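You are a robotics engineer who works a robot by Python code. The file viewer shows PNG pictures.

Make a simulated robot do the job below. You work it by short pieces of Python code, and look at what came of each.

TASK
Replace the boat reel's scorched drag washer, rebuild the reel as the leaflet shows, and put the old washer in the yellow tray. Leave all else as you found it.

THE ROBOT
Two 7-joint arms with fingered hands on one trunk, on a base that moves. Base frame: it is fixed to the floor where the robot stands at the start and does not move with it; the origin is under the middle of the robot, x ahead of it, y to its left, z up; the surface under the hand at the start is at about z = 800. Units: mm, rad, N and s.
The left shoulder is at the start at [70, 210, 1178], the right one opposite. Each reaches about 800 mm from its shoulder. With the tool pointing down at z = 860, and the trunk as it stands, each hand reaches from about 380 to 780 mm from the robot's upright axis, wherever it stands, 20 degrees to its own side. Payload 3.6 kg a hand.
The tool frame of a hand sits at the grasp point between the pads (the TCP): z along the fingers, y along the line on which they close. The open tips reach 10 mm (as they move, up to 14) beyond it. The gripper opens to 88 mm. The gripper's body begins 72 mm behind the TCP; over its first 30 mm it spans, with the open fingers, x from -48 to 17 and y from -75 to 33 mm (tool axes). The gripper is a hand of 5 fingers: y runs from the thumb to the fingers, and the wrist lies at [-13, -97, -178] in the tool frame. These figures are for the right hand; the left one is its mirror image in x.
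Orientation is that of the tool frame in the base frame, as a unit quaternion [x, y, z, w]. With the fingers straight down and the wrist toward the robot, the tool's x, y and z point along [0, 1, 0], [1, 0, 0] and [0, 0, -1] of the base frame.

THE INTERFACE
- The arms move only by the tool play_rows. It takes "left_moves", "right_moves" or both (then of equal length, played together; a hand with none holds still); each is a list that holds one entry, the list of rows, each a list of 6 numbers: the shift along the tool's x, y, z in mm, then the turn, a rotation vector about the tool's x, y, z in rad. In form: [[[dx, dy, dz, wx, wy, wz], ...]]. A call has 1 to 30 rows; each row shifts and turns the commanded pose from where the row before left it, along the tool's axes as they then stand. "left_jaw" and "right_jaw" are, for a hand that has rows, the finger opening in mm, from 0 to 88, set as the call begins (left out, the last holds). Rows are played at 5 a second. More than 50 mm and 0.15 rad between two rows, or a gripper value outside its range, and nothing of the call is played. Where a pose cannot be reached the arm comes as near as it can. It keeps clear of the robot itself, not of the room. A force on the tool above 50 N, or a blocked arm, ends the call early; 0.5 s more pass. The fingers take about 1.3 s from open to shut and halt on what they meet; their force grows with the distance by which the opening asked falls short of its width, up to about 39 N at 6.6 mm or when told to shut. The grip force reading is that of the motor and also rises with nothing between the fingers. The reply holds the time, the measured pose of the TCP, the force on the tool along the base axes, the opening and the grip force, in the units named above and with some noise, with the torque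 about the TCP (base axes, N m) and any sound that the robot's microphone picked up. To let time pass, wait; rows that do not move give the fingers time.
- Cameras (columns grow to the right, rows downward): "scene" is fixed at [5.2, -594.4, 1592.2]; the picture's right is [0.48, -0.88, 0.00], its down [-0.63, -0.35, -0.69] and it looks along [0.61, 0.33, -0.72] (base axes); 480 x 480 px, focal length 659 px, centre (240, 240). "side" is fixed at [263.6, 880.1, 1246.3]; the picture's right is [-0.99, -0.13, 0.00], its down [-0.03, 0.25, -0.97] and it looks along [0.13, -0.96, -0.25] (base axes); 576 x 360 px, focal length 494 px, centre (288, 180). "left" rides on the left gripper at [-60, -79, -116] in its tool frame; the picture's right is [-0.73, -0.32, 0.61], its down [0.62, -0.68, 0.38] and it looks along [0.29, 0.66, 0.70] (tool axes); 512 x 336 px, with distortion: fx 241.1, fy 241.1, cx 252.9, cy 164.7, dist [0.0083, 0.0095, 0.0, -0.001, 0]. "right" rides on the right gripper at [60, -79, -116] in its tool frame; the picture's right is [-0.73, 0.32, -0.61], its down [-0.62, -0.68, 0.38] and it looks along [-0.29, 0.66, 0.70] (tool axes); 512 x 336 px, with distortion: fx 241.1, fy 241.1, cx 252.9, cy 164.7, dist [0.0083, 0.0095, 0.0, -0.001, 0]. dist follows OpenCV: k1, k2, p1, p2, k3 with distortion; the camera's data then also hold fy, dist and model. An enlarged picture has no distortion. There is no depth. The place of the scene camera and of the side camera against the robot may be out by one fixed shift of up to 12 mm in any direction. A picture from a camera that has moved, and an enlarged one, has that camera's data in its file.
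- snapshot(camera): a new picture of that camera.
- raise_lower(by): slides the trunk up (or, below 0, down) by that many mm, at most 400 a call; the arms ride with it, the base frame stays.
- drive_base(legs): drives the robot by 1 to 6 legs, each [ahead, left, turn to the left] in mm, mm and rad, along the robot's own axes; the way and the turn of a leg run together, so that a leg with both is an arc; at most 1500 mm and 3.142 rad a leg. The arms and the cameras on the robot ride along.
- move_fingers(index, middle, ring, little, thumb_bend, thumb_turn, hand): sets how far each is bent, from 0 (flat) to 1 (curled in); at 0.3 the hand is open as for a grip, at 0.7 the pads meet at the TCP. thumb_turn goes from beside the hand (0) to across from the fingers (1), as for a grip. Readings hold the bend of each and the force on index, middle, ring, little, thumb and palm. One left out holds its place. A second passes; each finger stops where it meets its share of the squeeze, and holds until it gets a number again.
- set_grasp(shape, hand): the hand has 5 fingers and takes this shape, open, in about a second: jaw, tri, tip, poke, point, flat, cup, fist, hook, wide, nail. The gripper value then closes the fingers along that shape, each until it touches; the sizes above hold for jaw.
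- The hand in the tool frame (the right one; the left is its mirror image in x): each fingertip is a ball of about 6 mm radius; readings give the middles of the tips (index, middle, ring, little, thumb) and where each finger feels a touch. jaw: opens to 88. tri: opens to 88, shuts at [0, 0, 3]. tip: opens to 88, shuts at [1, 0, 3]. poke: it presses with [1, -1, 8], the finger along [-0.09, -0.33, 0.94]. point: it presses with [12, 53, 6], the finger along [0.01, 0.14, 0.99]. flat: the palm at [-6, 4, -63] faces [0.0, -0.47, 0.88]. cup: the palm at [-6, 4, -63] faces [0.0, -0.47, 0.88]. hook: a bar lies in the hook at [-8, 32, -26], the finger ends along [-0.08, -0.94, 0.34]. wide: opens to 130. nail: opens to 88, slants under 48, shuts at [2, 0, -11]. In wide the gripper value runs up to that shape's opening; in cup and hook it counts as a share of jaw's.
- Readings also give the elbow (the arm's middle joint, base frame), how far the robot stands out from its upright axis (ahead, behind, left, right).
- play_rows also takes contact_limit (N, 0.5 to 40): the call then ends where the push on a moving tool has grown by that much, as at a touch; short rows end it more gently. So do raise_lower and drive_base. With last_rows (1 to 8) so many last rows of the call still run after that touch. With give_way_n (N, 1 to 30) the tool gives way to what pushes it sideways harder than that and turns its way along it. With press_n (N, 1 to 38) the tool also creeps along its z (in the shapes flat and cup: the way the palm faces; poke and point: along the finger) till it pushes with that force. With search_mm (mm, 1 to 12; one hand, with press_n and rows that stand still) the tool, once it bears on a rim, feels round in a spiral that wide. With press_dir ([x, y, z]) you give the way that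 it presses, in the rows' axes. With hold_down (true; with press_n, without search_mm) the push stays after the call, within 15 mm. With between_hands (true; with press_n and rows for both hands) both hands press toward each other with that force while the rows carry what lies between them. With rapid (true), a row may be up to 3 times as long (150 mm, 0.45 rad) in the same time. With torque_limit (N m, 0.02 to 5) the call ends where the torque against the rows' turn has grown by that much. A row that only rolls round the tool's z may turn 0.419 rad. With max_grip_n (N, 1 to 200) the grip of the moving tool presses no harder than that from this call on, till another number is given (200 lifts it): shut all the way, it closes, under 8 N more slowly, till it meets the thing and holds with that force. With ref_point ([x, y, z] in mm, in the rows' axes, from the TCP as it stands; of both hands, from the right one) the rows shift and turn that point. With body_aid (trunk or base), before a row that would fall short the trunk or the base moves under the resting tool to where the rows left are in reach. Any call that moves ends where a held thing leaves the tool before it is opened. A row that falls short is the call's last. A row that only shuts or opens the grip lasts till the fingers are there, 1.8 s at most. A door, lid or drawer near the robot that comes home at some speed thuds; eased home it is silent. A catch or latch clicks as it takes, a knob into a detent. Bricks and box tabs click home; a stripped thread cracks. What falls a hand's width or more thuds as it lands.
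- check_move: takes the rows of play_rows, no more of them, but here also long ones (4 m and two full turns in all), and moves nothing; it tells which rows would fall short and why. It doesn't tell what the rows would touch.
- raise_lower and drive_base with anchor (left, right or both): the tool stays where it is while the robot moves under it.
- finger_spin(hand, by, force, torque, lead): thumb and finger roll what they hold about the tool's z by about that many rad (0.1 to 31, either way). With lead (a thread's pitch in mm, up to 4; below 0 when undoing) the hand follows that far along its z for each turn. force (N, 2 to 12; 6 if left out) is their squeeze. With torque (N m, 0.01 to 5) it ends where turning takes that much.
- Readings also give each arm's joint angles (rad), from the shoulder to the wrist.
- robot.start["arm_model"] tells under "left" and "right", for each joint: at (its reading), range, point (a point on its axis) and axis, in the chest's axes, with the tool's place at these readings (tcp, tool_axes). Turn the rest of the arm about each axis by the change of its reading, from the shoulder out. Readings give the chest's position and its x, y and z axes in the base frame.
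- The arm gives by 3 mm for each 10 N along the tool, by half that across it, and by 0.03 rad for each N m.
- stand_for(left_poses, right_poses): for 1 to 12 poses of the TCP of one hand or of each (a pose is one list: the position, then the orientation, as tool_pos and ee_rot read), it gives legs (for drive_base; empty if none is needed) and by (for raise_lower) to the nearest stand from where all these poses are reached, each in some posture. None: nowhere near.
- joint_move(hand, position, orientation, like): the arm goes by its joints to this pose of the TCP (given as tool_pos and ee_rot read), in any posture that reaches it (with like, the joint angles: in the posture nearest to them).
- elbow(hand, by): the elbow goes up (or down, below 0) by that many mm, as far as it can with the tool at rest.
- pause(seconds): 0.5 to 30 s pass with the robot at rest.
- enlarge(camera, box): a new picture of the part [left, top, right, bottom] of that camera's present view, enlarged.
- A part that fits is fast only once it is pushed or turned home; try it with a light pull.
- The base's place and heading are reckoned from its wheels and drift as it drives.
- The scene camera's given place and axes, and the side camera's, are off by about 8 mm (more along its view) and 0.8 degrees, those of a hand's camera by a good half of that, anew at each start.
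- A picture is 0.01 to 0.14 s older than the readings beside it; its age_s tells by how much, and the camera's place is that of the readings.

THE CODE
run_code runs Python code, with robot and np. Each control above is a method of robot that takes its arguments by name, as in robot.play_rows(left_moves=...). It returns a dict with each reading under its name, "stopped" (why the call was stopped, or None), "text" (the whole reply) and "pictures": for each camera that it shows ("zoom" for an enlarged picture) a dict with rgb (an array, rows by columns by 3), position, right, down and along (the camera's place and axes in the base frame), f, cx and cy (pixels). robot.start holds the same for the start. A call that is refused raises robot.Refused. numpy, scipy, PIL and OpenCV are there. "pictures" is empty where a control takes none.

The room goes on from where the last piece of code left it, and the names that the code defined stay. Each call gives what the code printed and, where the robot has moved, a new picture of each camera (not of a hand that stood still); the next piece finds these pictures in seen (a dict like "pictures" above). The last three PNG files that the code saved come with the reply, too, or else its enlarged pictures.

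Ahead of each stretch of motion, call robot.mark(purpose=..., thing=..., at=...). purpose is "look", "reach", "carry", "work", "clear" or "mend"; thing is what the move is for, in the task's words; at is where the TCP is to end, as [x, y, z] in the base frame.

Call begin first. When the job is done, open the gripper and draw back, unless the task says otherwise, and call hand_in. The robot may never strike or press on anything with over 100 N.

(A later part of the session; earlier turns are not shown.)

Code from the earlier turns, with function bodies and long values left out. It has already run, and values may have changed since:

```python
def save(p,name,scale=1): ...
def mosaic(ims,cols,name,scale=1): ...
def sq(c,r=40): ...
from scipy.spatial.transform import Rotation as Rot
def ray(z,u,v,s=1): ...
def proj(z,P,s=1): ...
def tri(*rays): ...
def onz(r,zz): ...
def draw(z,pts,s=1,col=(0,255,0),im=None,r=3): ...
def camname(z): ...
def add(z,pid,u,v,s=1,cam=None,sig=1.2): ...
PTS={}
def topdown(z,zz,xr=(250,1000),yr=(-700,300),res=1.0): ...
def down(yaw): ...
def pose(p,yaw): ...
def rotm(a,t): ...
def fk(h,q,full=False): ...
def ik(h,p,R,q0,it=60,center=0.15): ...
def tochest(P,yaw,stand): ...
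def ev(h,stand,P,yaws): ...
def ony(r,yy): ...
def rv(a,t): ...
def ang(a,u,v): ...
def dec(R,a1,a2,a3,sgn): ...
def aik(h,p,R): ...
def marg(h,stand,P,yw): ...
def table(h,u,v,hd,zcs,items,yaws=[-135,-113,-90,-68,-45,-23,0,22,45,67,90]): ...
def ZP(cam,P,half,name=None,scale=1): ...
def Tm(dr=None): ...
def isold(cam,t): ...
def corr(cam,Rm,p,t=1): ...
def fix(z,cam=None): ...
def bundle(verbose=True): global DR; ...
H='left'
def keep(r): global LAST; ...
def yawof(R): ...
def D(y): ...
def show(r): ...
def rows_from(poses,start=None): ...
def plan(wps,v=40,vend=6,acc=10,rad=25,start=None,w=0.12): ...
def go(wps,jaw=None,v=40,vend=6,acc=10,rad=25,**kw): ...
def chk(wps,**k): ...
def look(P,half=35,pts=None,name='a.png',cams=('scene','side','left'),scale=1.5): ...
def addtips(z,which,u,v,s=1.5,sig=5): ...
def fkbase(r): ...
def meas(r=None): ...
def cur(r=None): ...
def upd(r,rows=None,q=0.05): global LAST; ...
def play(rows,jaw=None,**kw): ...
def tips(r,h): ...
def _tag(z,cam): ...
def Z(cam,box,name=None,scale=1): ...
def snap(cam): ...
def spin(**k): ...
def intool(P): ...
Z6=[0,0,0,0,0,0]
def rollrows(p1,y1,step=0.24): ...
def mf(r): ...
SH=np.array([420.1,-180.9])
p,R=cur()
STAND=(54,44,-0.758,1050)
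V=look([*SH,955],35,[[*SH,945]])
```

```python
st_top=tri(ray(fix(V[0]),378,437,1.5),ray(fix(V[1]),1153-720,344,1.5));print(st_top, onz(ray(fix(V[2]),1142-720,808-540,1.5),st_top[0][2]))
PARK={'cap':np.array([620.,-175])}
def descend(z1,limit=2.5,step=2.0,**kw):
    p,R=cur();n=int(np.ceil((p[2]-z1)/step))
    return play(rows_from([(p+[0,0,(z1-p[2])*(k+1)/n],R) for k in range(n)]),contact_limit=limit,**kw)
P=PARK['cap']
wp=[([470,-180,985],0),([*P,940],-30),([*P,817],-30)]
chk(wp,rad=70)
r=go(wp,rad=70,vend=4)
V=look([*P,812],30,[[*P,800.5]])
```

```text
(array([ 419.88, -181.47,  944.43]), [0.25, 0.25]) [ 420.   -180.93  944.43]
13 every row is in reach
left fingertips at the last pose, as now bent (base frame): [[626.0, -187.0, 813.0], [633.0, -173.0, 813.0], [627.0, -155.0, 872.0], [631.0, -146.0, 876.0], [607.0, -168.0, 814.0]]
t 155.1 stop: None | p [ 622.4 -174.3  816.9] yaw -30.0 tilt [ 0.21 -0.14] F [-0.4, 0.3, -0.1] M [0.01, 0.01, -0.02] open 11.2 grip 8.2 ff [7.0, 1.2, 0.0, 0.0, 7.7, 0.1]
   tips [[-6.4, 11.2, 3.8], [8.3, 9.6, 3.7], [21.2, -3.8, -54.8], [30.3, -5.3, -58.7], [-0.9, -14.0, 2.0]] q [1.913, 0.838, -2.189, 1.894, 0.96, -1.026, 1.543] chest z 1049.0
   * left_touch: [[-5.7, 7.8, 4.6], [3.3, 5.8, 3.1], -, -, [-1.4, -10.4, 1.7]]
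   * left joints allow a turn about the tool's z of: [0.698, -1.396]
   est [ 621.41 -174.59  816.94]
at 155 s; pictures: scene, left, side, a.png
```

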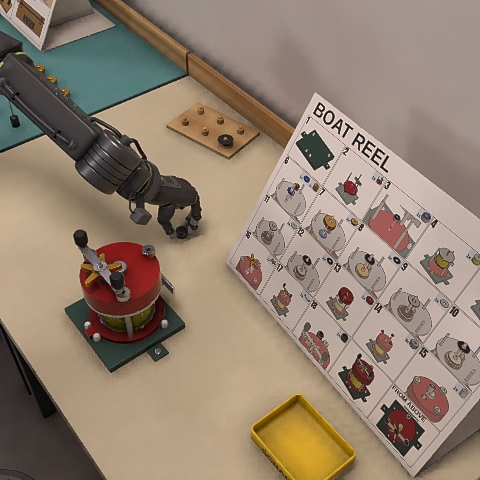

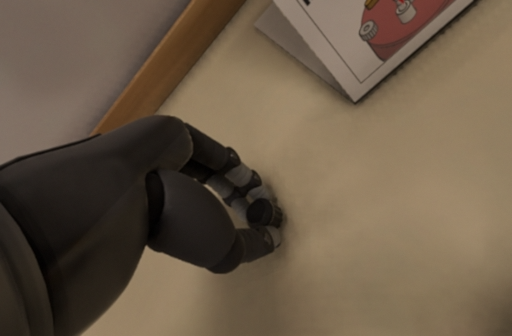

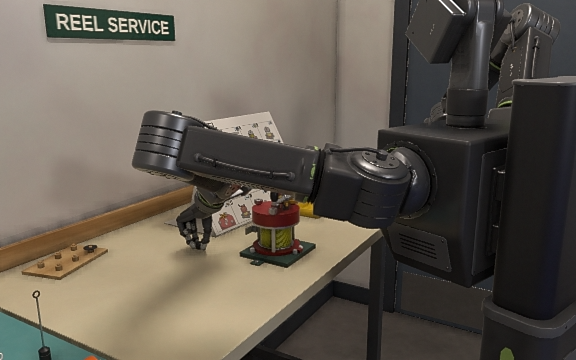

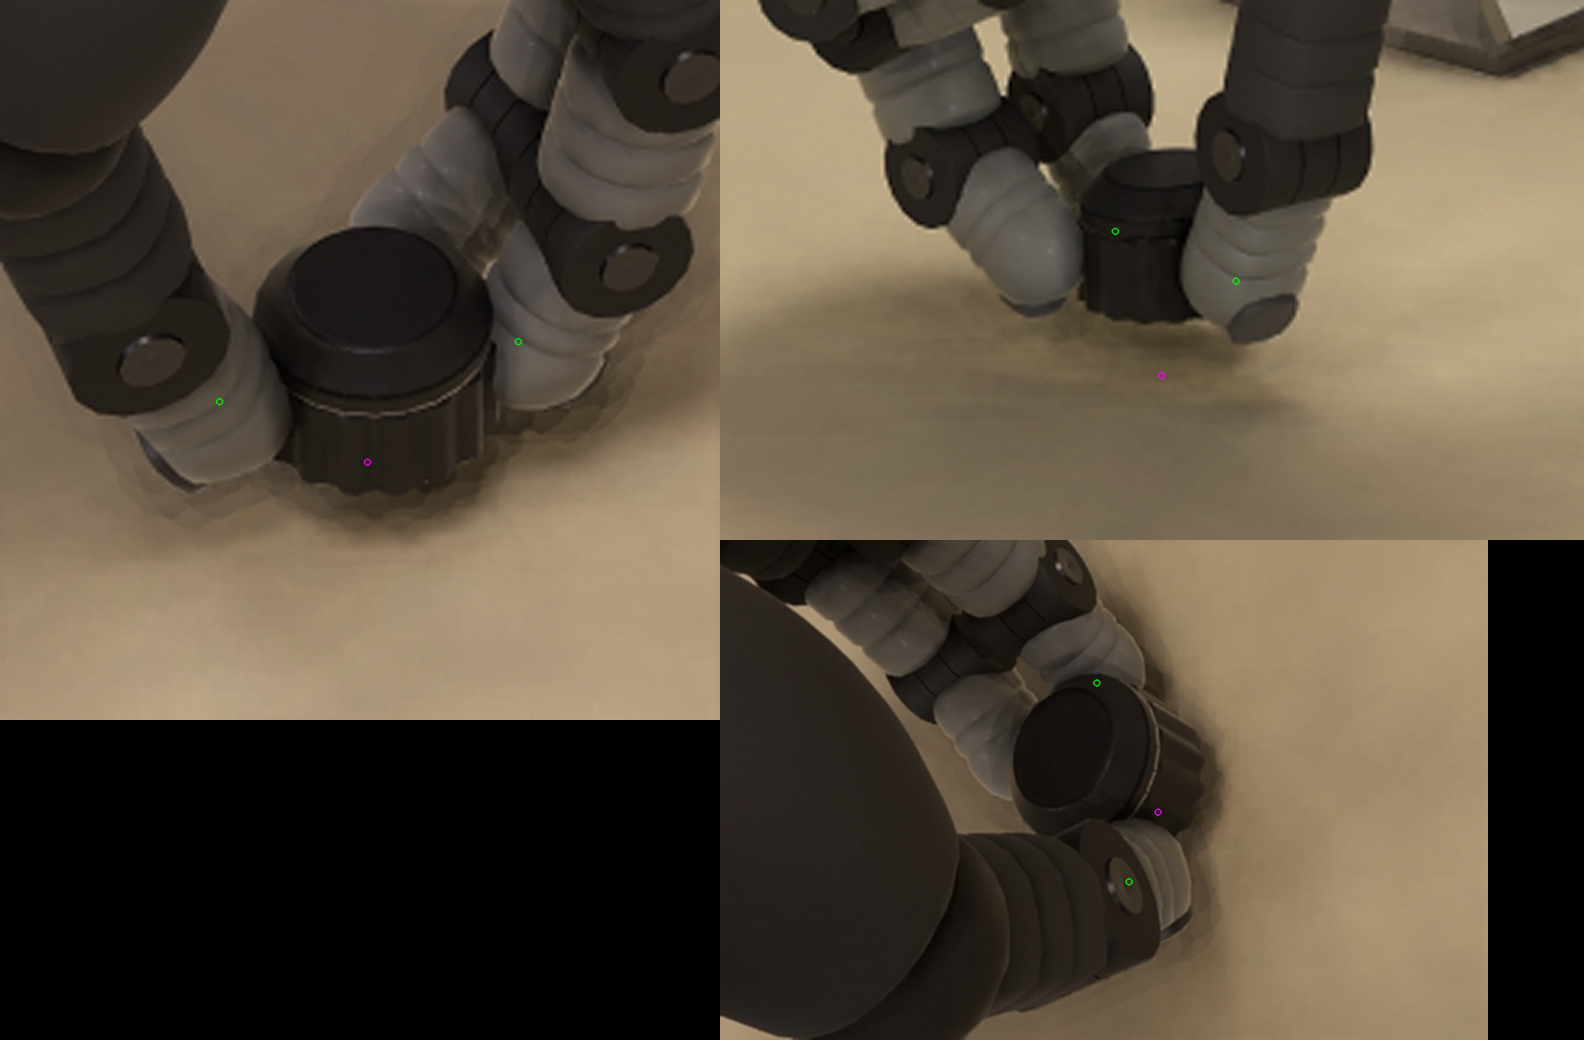

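```python
r=descend(806,limit=2.5,step=1.5)
ZCAP=cur()[0].copy();print(ZCAP)
robot.mark(purpose='clear',thing='handle nut',at=[*PARK['cap'],850])
r=play([Z6],jaw=28)
V=look([*PARK['cap'],812],25,[[*PARK['cap'],800.5]])
```

```text
t 157.1 stop: stopped in row 8 (left hand): the force on the tool changed by as much as was asked; the commanded pose now lies on the row's line, as far along as the tool got | p [ 622.2 -174.9  810.4] yaw -30.0 tilt [ 0.21 -0.14] F [-0.5, -0.4, 0.0] M [0.01, 0.01, -0.02] open 11.2 grip 8.4 ff [7.5, 0.9, 0.0, 0.0, 8.0, 0.0]
   tips [[-7.6, 11.0, 4.2], [8.5, 9.4, 3.6], [21.2, -3.8, -54.8], [30.3, -5.3, -58.7], [-0.4, -14.0, 1.0]] q [1.894, 0.834, -2.187, 1.887, 0.944, -1.021, 1.55] chest z 1048.9
   * left_touch: [[-6.8, 8.2, 4.2], [3.8, 6.0, 3.7], -, -, [-0.9, -9.4, 2.0]]
   * left joints allow a turn about the tool's z of: [0.698, -1.396]
   * stopped in row 8 (left hand): the force on the tool changed by as much as was asked; the commanded pose now lies on the row's line, as far along as the tool got
   est [ 622.2 -174.9  810.4]
[ 622.2 -174.9  810.4]
t 158.8 stop: None | p [ 621.1 -174.3  809.6] yaw -30.0 tilt [0.26 0.02] F [-0.6, 0.3, -0.7] M [0.05, 0.02, 0.0] open 28.4 grip 0.0 ff [0.0, 0.1, 0.0, 0.0, 0.6, 0.0]
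   tips [[-7.2, 19.3, 2.9], [7.3, 19.9, 3.9], [21.2, -5.7, -47.2], [31.1, -6.4, -52.8], [0.3, -20.9, 1.5]] q [1.894, 0.836, -2.187, 1.89, 0.942, -1.023, 1.552] chest z 1049.0
   * left_mean force: [-0.19, 0.0, 0.48]
   * left_touch: [-, -, -, -, [-3.0, -23.5, 9.6]]
   * right_mean force: [-0.13, 0.03, 0.05]
   * left joints allow a turn about the tool's z of: [0.698, -1.396]
   est [ 621.61 -174.58  809.97]
at 159 s; pictures: scene, left, side, a.png
```

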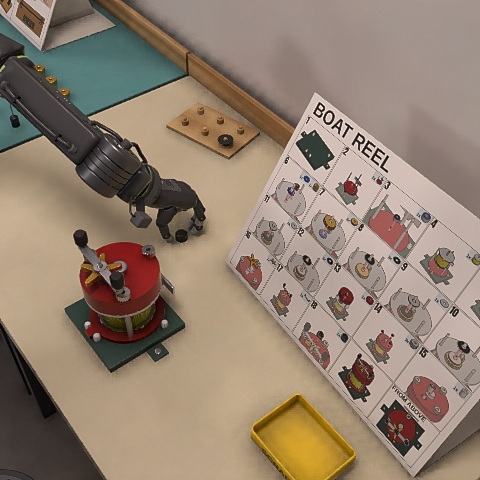

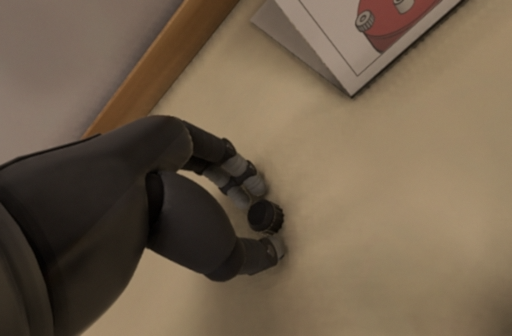

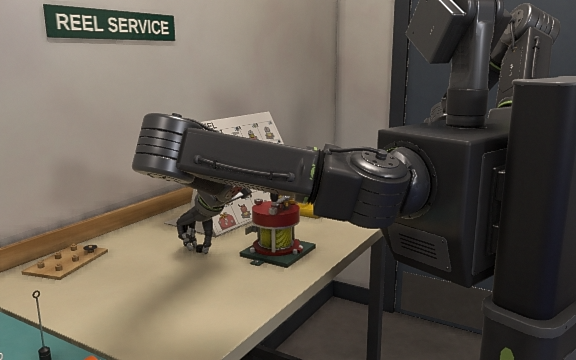

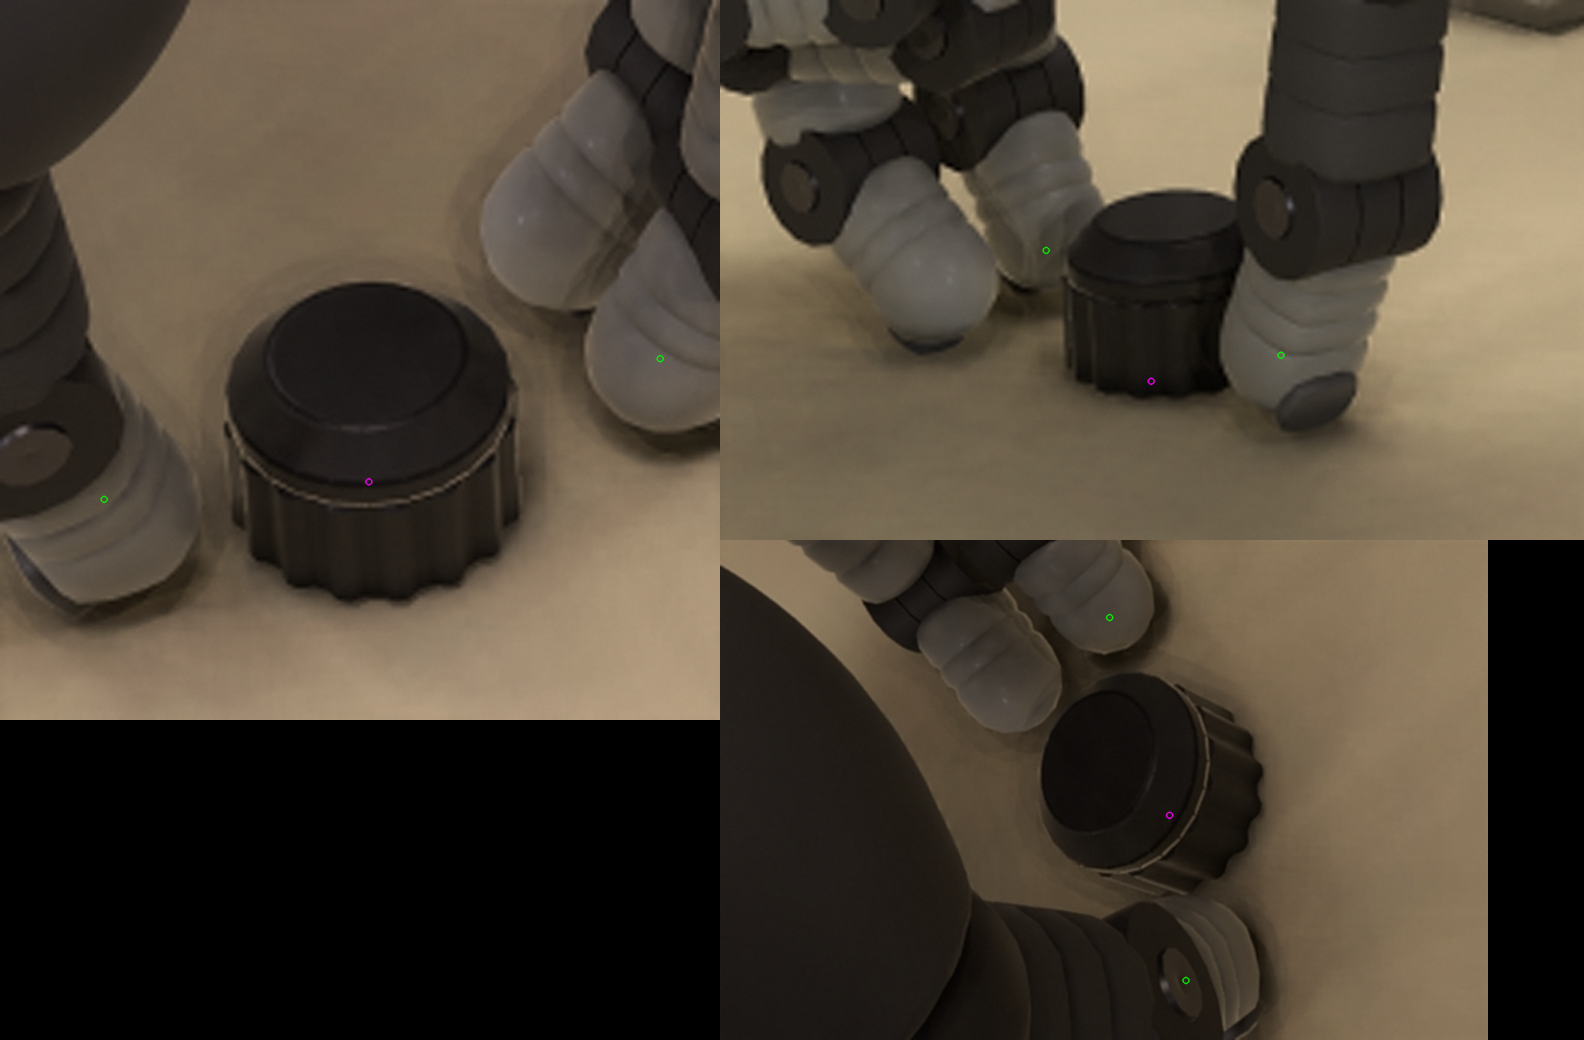

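```python
add(V[0],'pcap',366,357,1.5,sig=2);add(V[1],'pcap',448,213,1.5,sig=2);add(V[2],'pcap',377,222,1.5,sig=2)
SH=np.array([419.95,-181.2])
robot.mark(purpose='reach',thing='handle',at=[*SH,950])
p,R=cur()
wp=[(p+[0,0,50],-30),([570,-175,990],-65),([*SH,990],-114)]
chk(wp,rad=50)
r=go(wp,rad=50)
r=robot.set_grasp(shape='wide',hand=H);upd(r,[]);show(r)
V=look([*SH,955],70,[[*SH,944.4],PTS['knobL'],PTS['knobR']])
```

```text
18 every row is in reach
left fingertips at the last pose, as now bent (base frame): [[405.0, -197.0, 987.0], [418.0, -203.0, 986.0], [441.0, -185.0, 1037.0], [450.0, -188.0, 1043.0], [428.0, -162.0, 988.0]]
t 163.0 stop: None | p [ 419.7 -180.4  989.5] yaw -114.0 tilt [ 0.18 -0.27] F [-0.6, -0.2, 0.6] M [-0.02, -0.01, 0.02] open 28.0 grip 0.0 ff [0.1, 0.0, 0.1, 0.0, 0.1, 0.0]
   tips [[-7.2, 19.3, 2.9], [7.3, 19.9, 3.9], [21.2, -5.7, -47.2], [31.5, -6.9, -51.5], [0.2, -19.2, 2.2]] q [2.107, 0.913, -1.792, 2.094, 2.009, -0.944, -0.101] chest z 1048.9
   * left joints allow a turn about the tool's z of: [1.222, -2.793]
   est [ 419.8  -180.71  989.69]
t 163.9 stop: None | p [ 419.8 -180.8  990. ] yaw -113.9 tilt [ 0.18 -0.27] F [0.4, 0.0, 0.0] M [0.0, 0.0, 0.0] open 127.6 grip 0.0 ff [0.1, 0.1, 0.2, 0.0, 0.0, 0.0]
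   tips [[-4.5, 70.5, -11.9], [8.8, 69.3, -9.4], [22.9, 63.9, -9.5], [38.8, 57.3, -24.6], [0.8, -69.8, -11.2]] q [2.107, 0.911, -1.792, 2.093, 2.011, -0.946, -0.101] chest z 1048.9
at 164 s; pictures: scene, left, side, a.png
```

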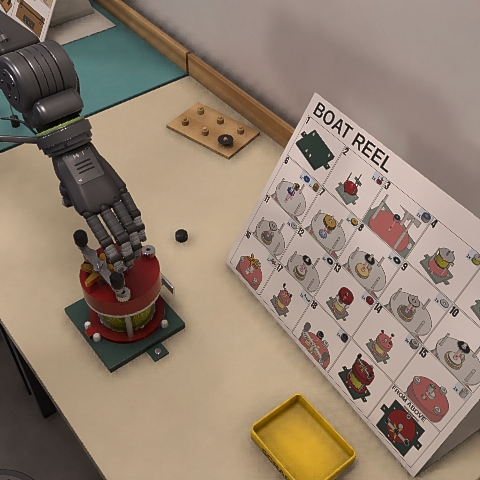

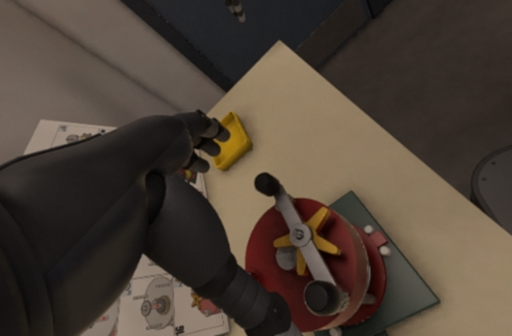

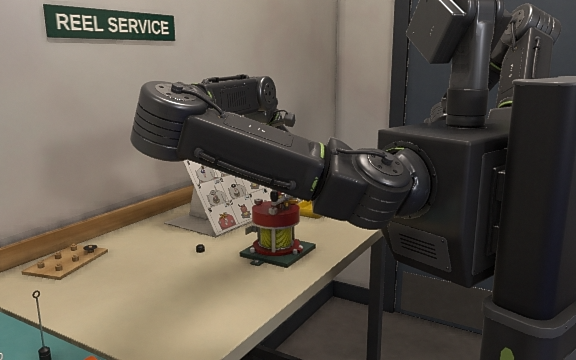

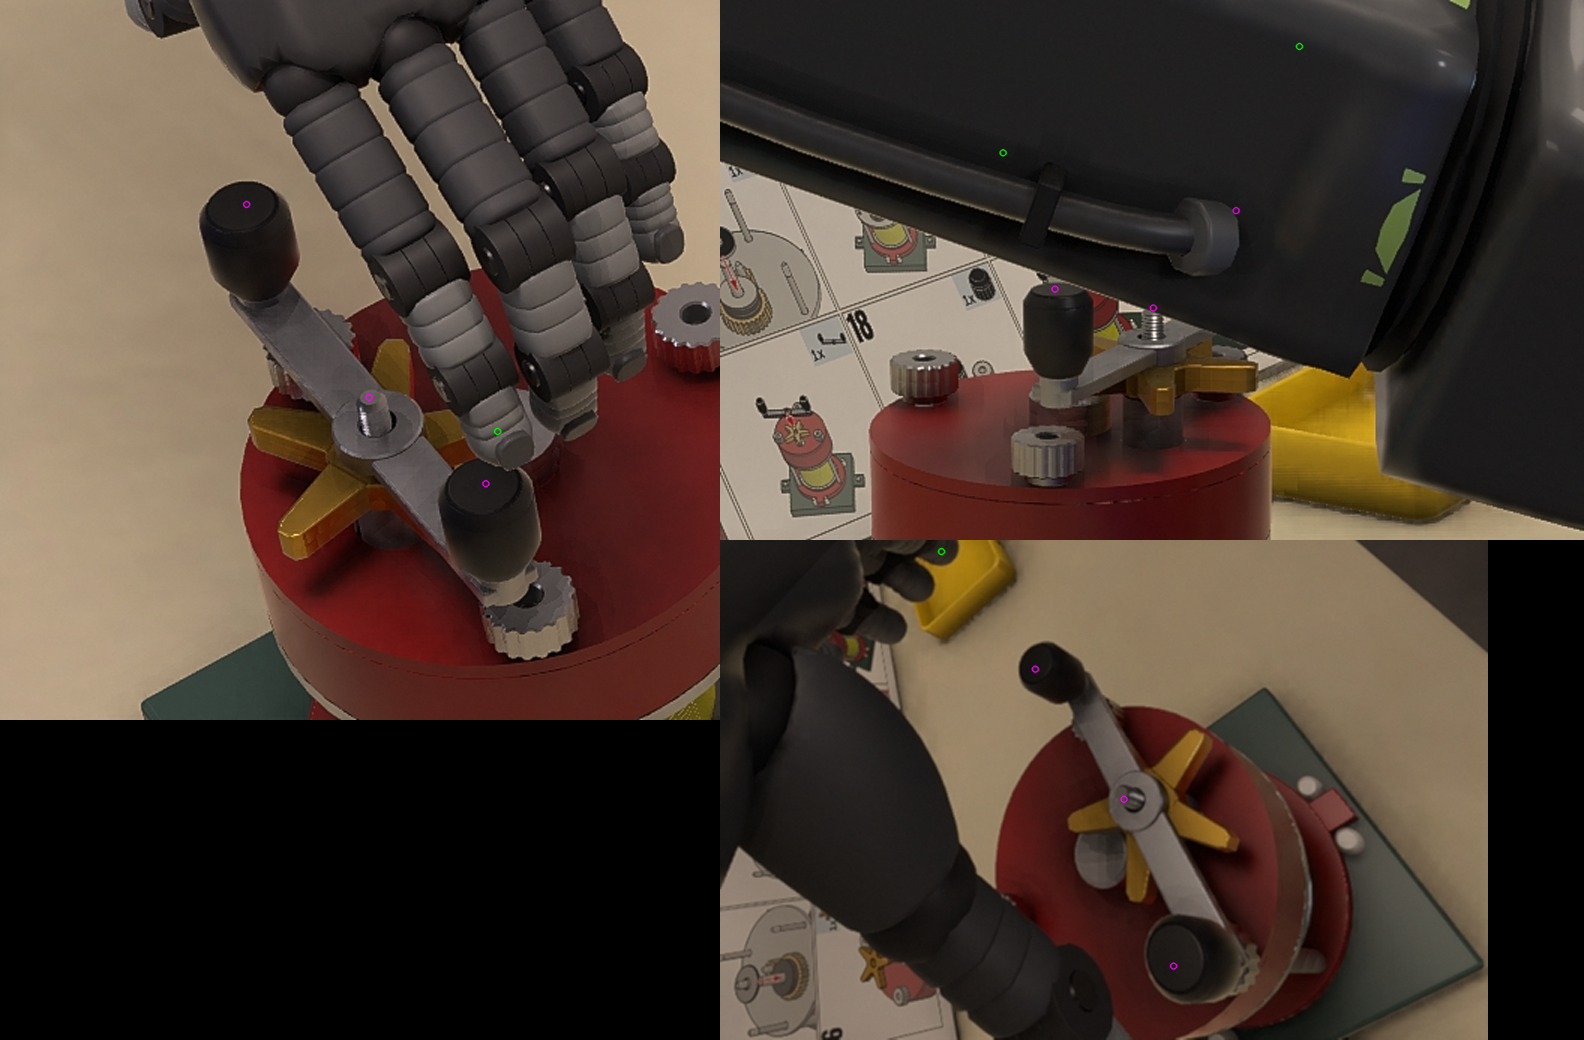

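```python
kL=onz(ray(fix(V[0]),244,205,1.5),960.3);kR=onz(ray(fix(V[0]),483,488,1.5),960.3)
print(kL,kR,onz(ray(fix(V[2]),1175-720,960-540,1.5),960.3),onz(ray(fix(V[2]),1035-720,668-540,1.5),960.3))
yh=np.degrees(np.arctan2(*(kR-kL)[1::-1]));print(yh,(kL+kR)/2)
ZP('left',[*SH,938],12,'b.png',1.5)
yh=yh+1.0
pt=np.r_[SH,944.5]-D(yh).apply([0.8,0,0])
r=go([(pt,yh)],jaw=124,v=20,vend=4)
V=look([*SH,950],65,[[*SH,944.4],kL,kR])
```

```text
[ 439.37 -139.63  960.3 ] [ 401.29 -223.81  960.3 ] [ 438.6  -140.16  960.3 ] [ 402.23 -223.77  960.3 ]
-114.34116811870243 [ 420.33 -181.72  960.3 ]
t 165.4 stop: None | p [ 418.3 -180.   945.1] yaw -113.3 tilt [-0.29  0.29] F [-0.6, 0.0, 0.3] M [0.01, 0.01, 0.01] open 124.0 grip 0.0 ff [0.0, 0.1, 0.0, 0.0, 0.1, 0.0]
   tips [[-5.0, 66.9, -8.7], [9.4, 67.8, -9.2], [23.1, 69.0, -12.1], [38.5, 63.2, -28.3], [0.1, -65.8, -8.6]] q [2.03, 0.925, -1.841, 2.145, 1.895, -0.869, -0.063] chest z 1048.9
   * left joints allow a turn about the tool's z of: [1.396, -2.967]
   est [ 418.83 -180.51  944.75]
at 165 s; pictures: scene, left, side, b.png, a.png
```

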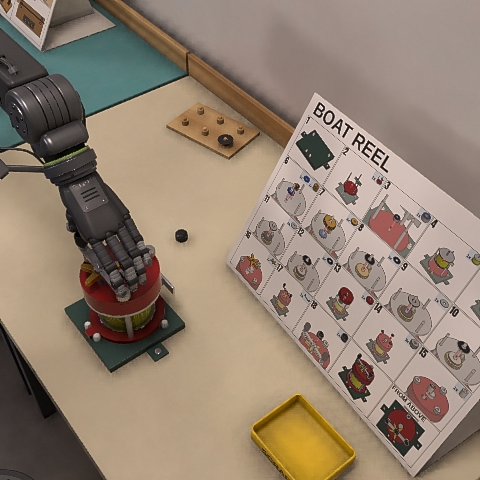

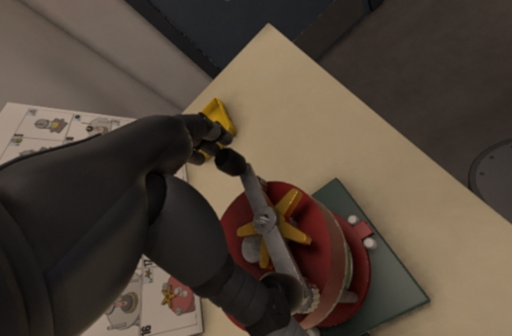

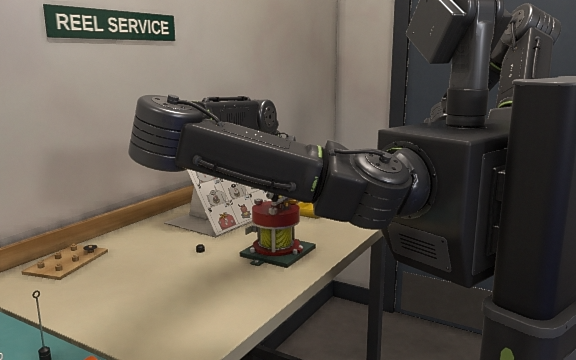

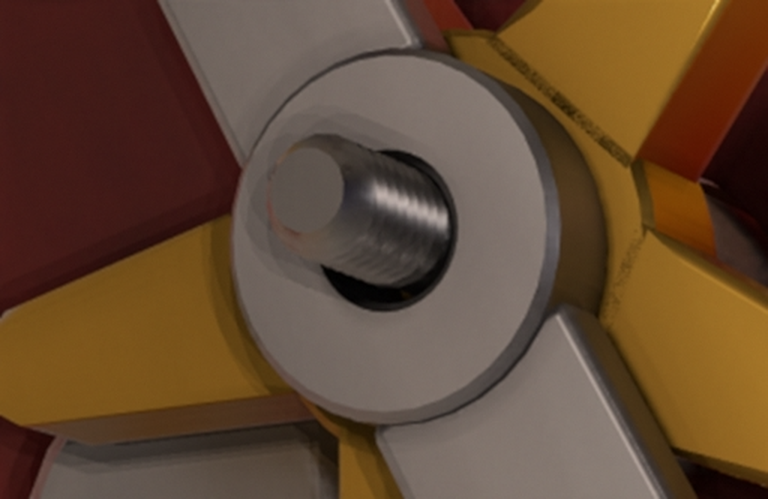

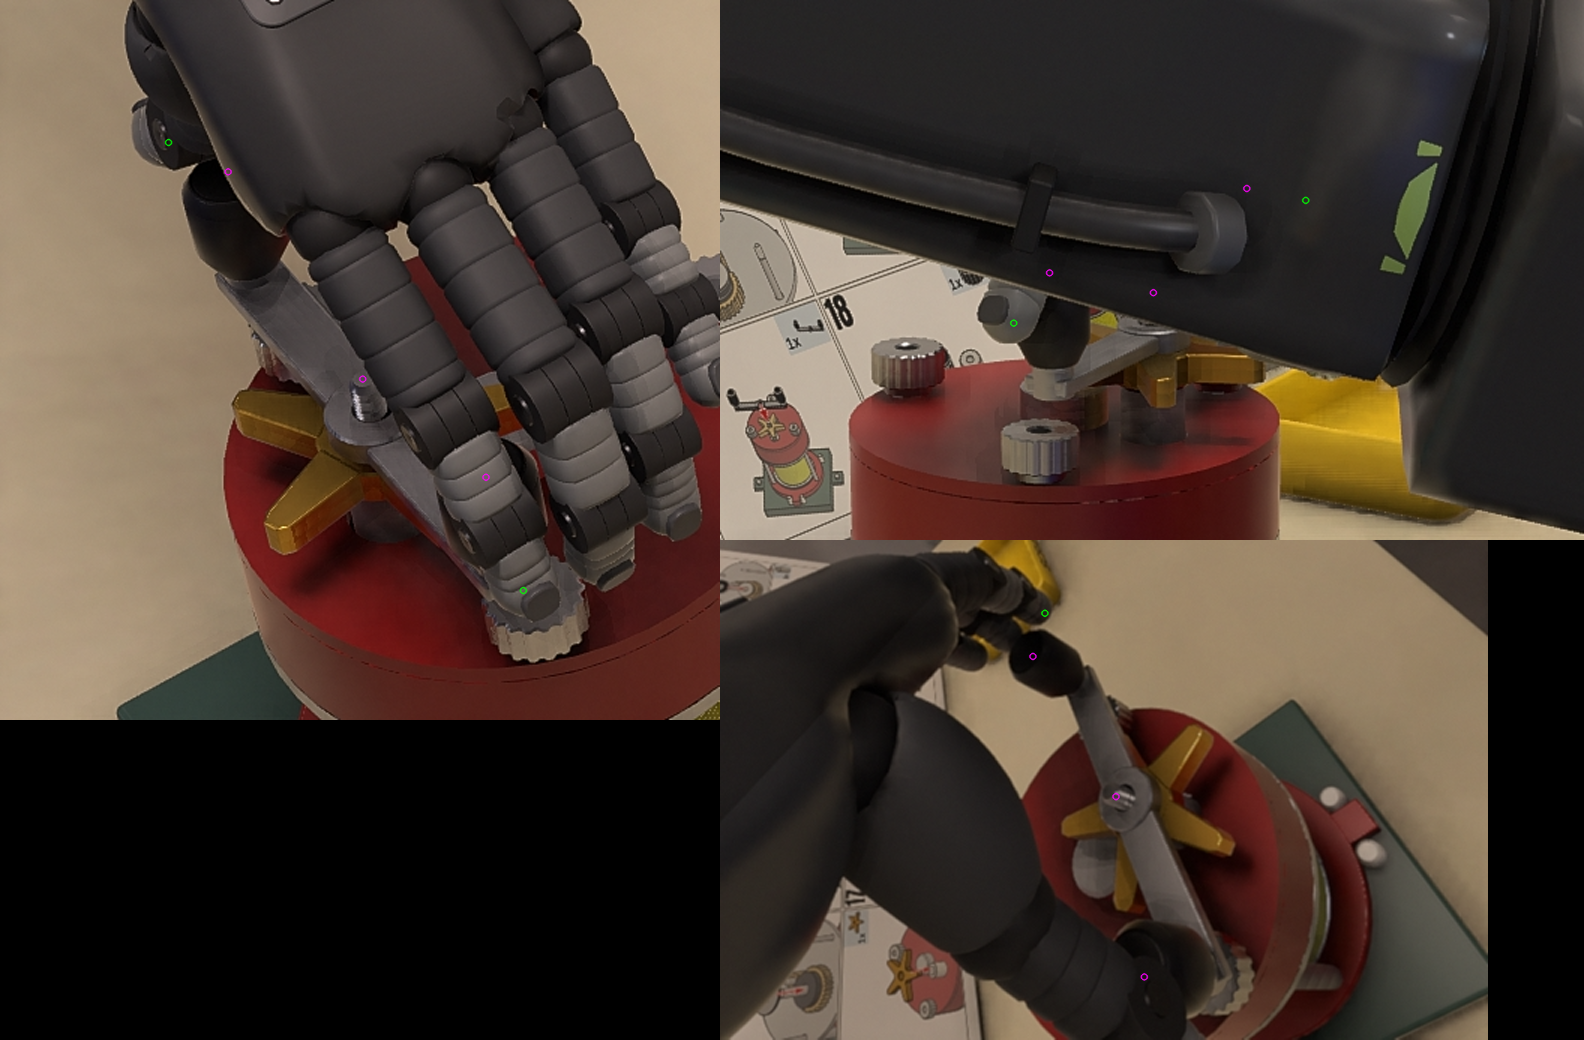

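```python
robot.mark(purpose='reach',thing='handle',at=[*SH,946])
p,R=cur()
r=play(rows_from([(p+[0.3,-0.5,1.2],R)])+[Z6]*6,jaw=97,max_grip_n=9)
V=look([*SH,950],65,[[*SH,944.4],kL,kR])
```

```text
t 167.2 stop: None | p [ 419.  -180.6  947.1] yaw -113.3 tilt [-0.18  0.27] F [-0.2, 2.4, 2.6] M [0.08, -0.02, 0.01] open 104.0 grip 9.3 ff [7.6, 0.8, 0.1, 0.1, 10.7, 0.1]
   tips [[-4.4, 59.9, -4.1], [9.2, 56.0, -1.2], [23.1, 52.3, -1.2], [36.2, 48.1, -15.4], [-0.5, -57.6, -2.9]] q [2.03, 0.922, -1.838, 2.138, 1.901, -0.874, -0.066] chest z 1049.6
   * left_mean force: [0.18, 1.26, 1.6]
   * left_touch: [[-5.3, 53.9, -10.5], [5.2, 52.6, -1.4], -, -, [-0.3, -53.2, -8.7]]
   * right_mean force: [0.11, 0.16, -0.14]
   * left joints allow a turn about the tool's z of: [1.396, -2.967]
   est [ 419.08 -180.86  946.37]
at 167 s; pictures: scene, left, side, a.png
```

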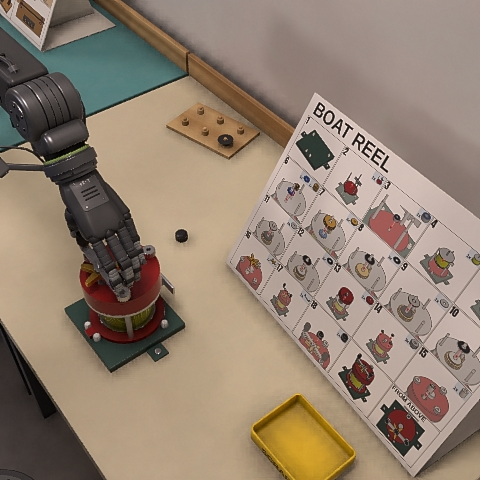

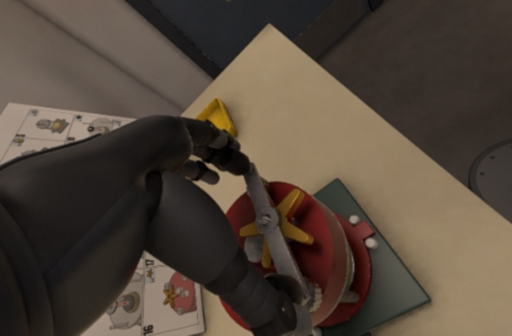

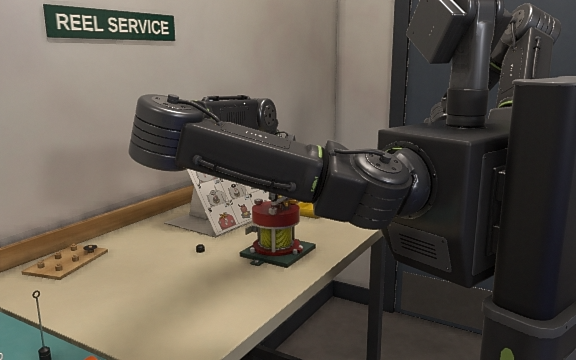

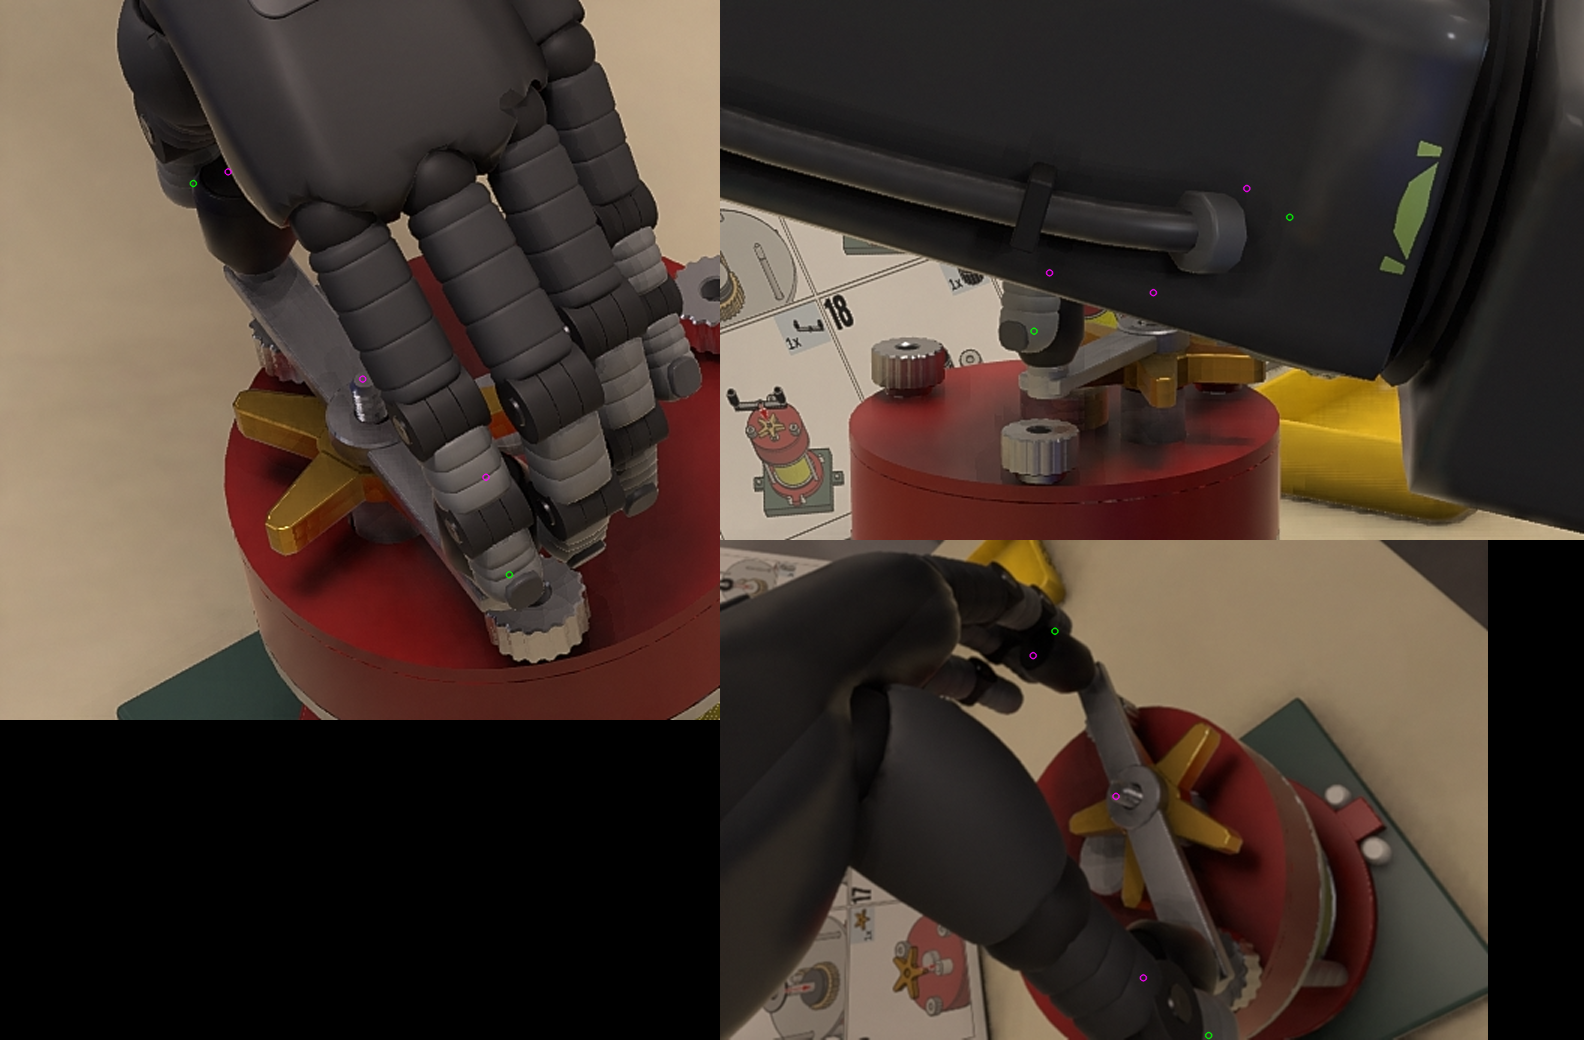

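```python
PARK['handle']=np.array([715.,-20])
robot.mark(purpose='carry',thing='handle',at=[*PARK['handle'],815])
HG=(cur()[0].copy(),yawof(cur()[1]))
def lift(h,limit=5,steps=(1.5,2.5,3,4,5,5,5,5,5,5,5,5,5,5,5,5),**kw):
    p,R=cur();zs=[z for z in np.cumsum(steps) if z<h]+[h]
    return play(rows_from([(p+[0,0,z],R) for z in zs]),contact_limit=limit,**kw)
r=lift(22,limit=6)
V=look([*SH,950],60,[[*SH,944.4]])
```

```text
t 169.1 stop: None | p [ 419.5 -181.8  968.5] yaw -113.4 tilt [-0.29  0.29] F [0.9, -0.3, -0.1] M [0.01, 0.03, 0.01] open 102.6 grip 8.8 ff [9.1, 1.2, 0.1, 0.0, 9.3, 0.0]
   tips [[-4.4, 59.9, -4.1], [8.8, 53.8, -0.1], [23.1, 52.3, -1.2], [35.5, 48.9, -16.4], [0.2, -57.9, -2.8]] q [2.082, 0.913, -1.831, 2.114, 1.965, -0.902, -0.084] chest z 1049.3
   * left_touch: [[-4.8, 55.8, -10.0], [4.7, 53.6, 0.0], -, -, [0.3, -53.0, -9.3]]
   * left joints allow a turn about the tool's z of: [1.222, -2.793]
   est [ 419.24 -181.21  968.42]
at 169 s; pictures: scene, left, side, a.png
```

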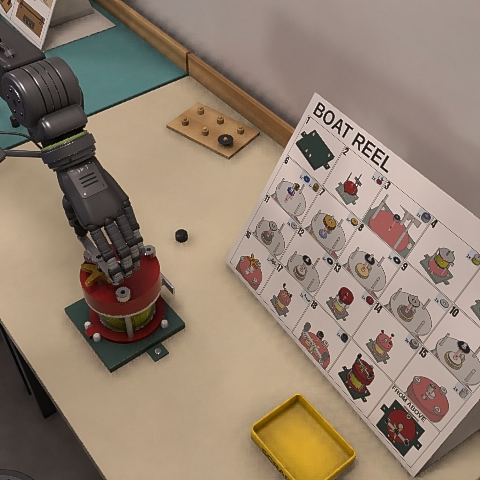

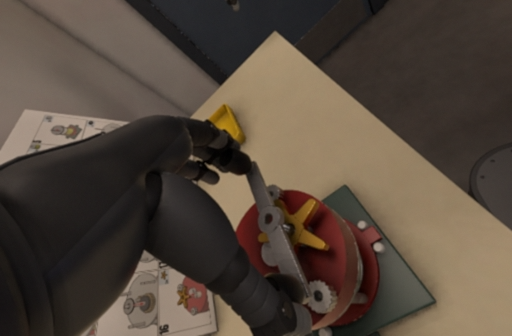

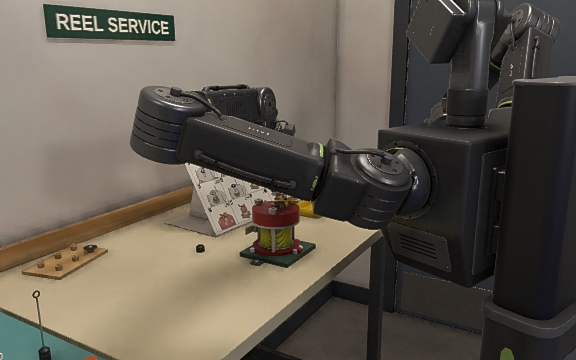

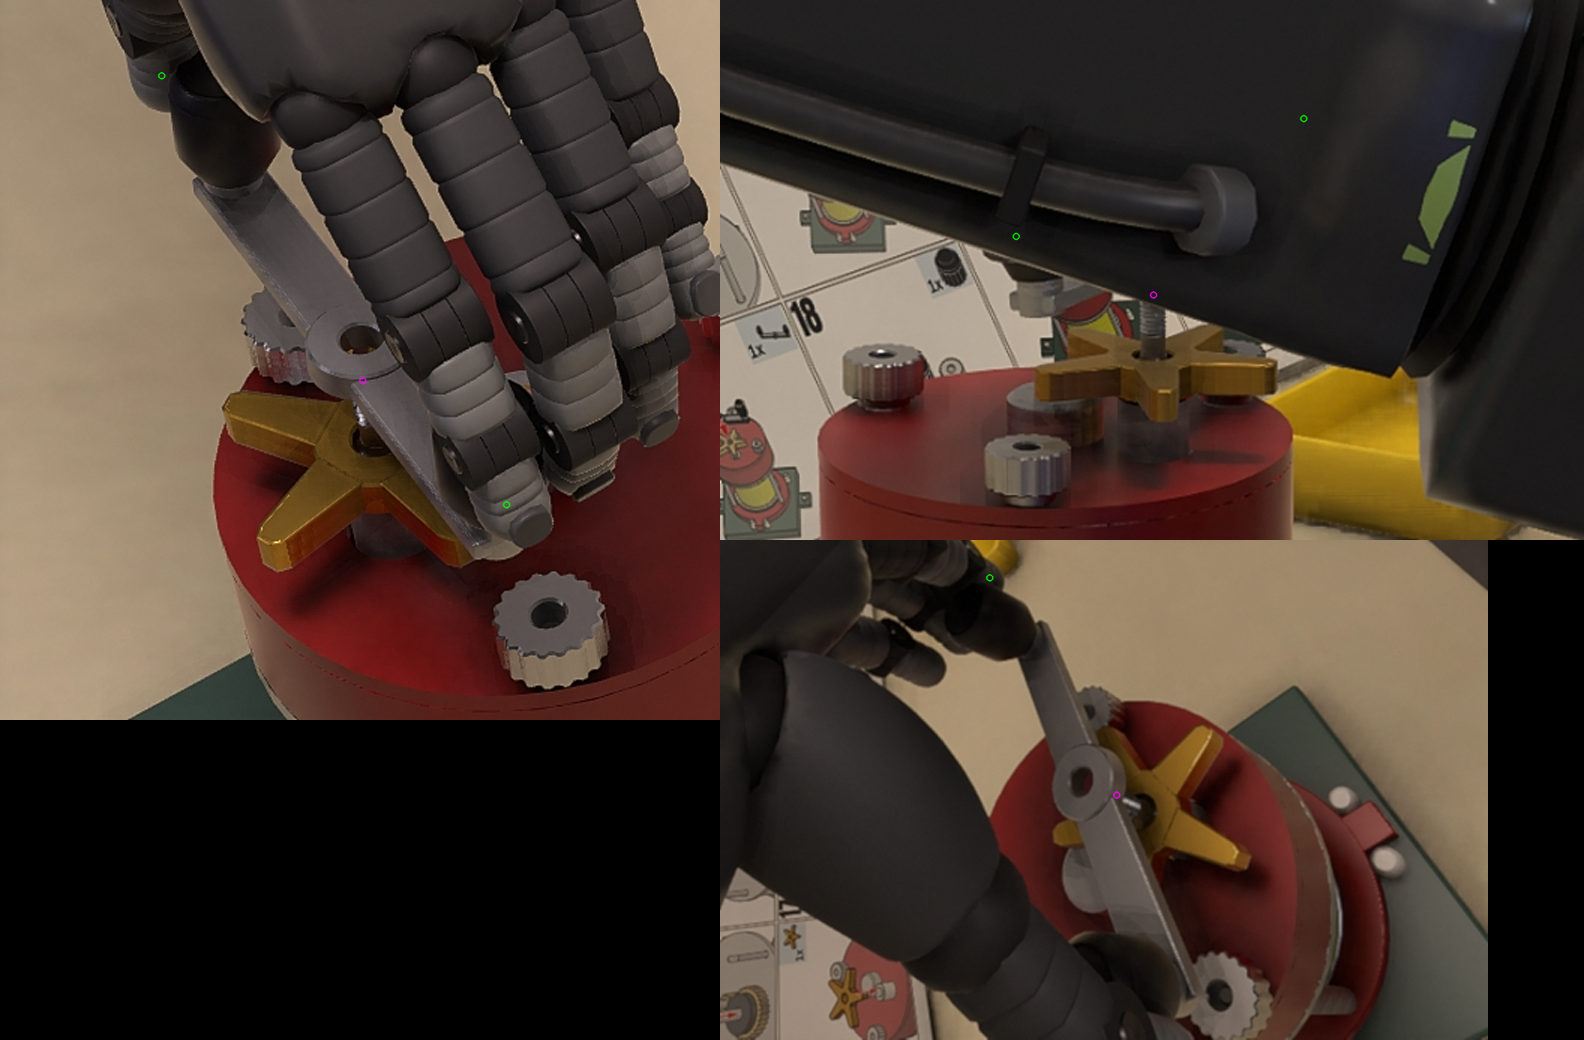

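```python
hub=tri(ray(fix(V[0]),360,341,1.5),ray(fix(V[2]),1080-720,779-540,1.5));print(hub,intool(hub[0]))
print('nutR',onz(ray(fix(V[0]),549,611,1.5),920.3),'nutL',onz(ray(fix(V[2]),1219-720,993-540,1.5),920.3))
P=PARK['handle']=np.array([700.,-10])
wp=[([460,-165,985],-110),([*P,930],-75),([*P,823],-75)]
chk(wp,rad=70)
r=go(wp,rad=70,vend=4,v=35)
V=look([*P,815],60,[[*P,800.5]])
```

```text
(array([ 419.89, -183.58,  956.44]), [0.79, 0.79]) [ 1.6   1.95 11.96]
nutR [ 408.5  -223.13  920.3 ] nutL [ 444.28 -144.88  920.3 ]
15 every row is in reach
left fingertips at the last pose, as now bent (base frame): [[710.0, -71.0, 827.0], [722.0, -61.0, 823.0], [735.0, -56.0, 824.0], [747.0, -50.0, 840.0], [685.0, 45.0, 826.0]]
t 170.8 stop: stopped in row 7 (left hand): the held thing left the tool; the commanded pose is now the measured one | p [ 516.1 -128.5  971.7] yaw -101.4 tilt [-0.13 -0.1 ] F [-0.2, -0.5, 0.0] M [0.01, -0.01, -0.01] open 94.4 grip 8.7 ff [0.1, 0.0, 0.0, 0.0, 0.1, 0.1]
   tips [[-5.2, 50.8, 1.1], [9.2, 53.1, 1.6], [22.6, 54.9, -2.3], [36.2, 52.2, -19.3], [-0.7, -47.4, 1.3]] q [2.08, 1.164, -1.834, 2.037, 1.944, -1.025, -0.178] chest z 1049.5
   * left joints allow a turn about the tool's z of: [1.047, -2.443]
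   * stopped in row 7 (left hand): the held thing left the tool; the commanded pose is now the measured one
   est [ 516.1 -128.5  971.7]
at 171 s; pictures: scene, left, side, a.png
```

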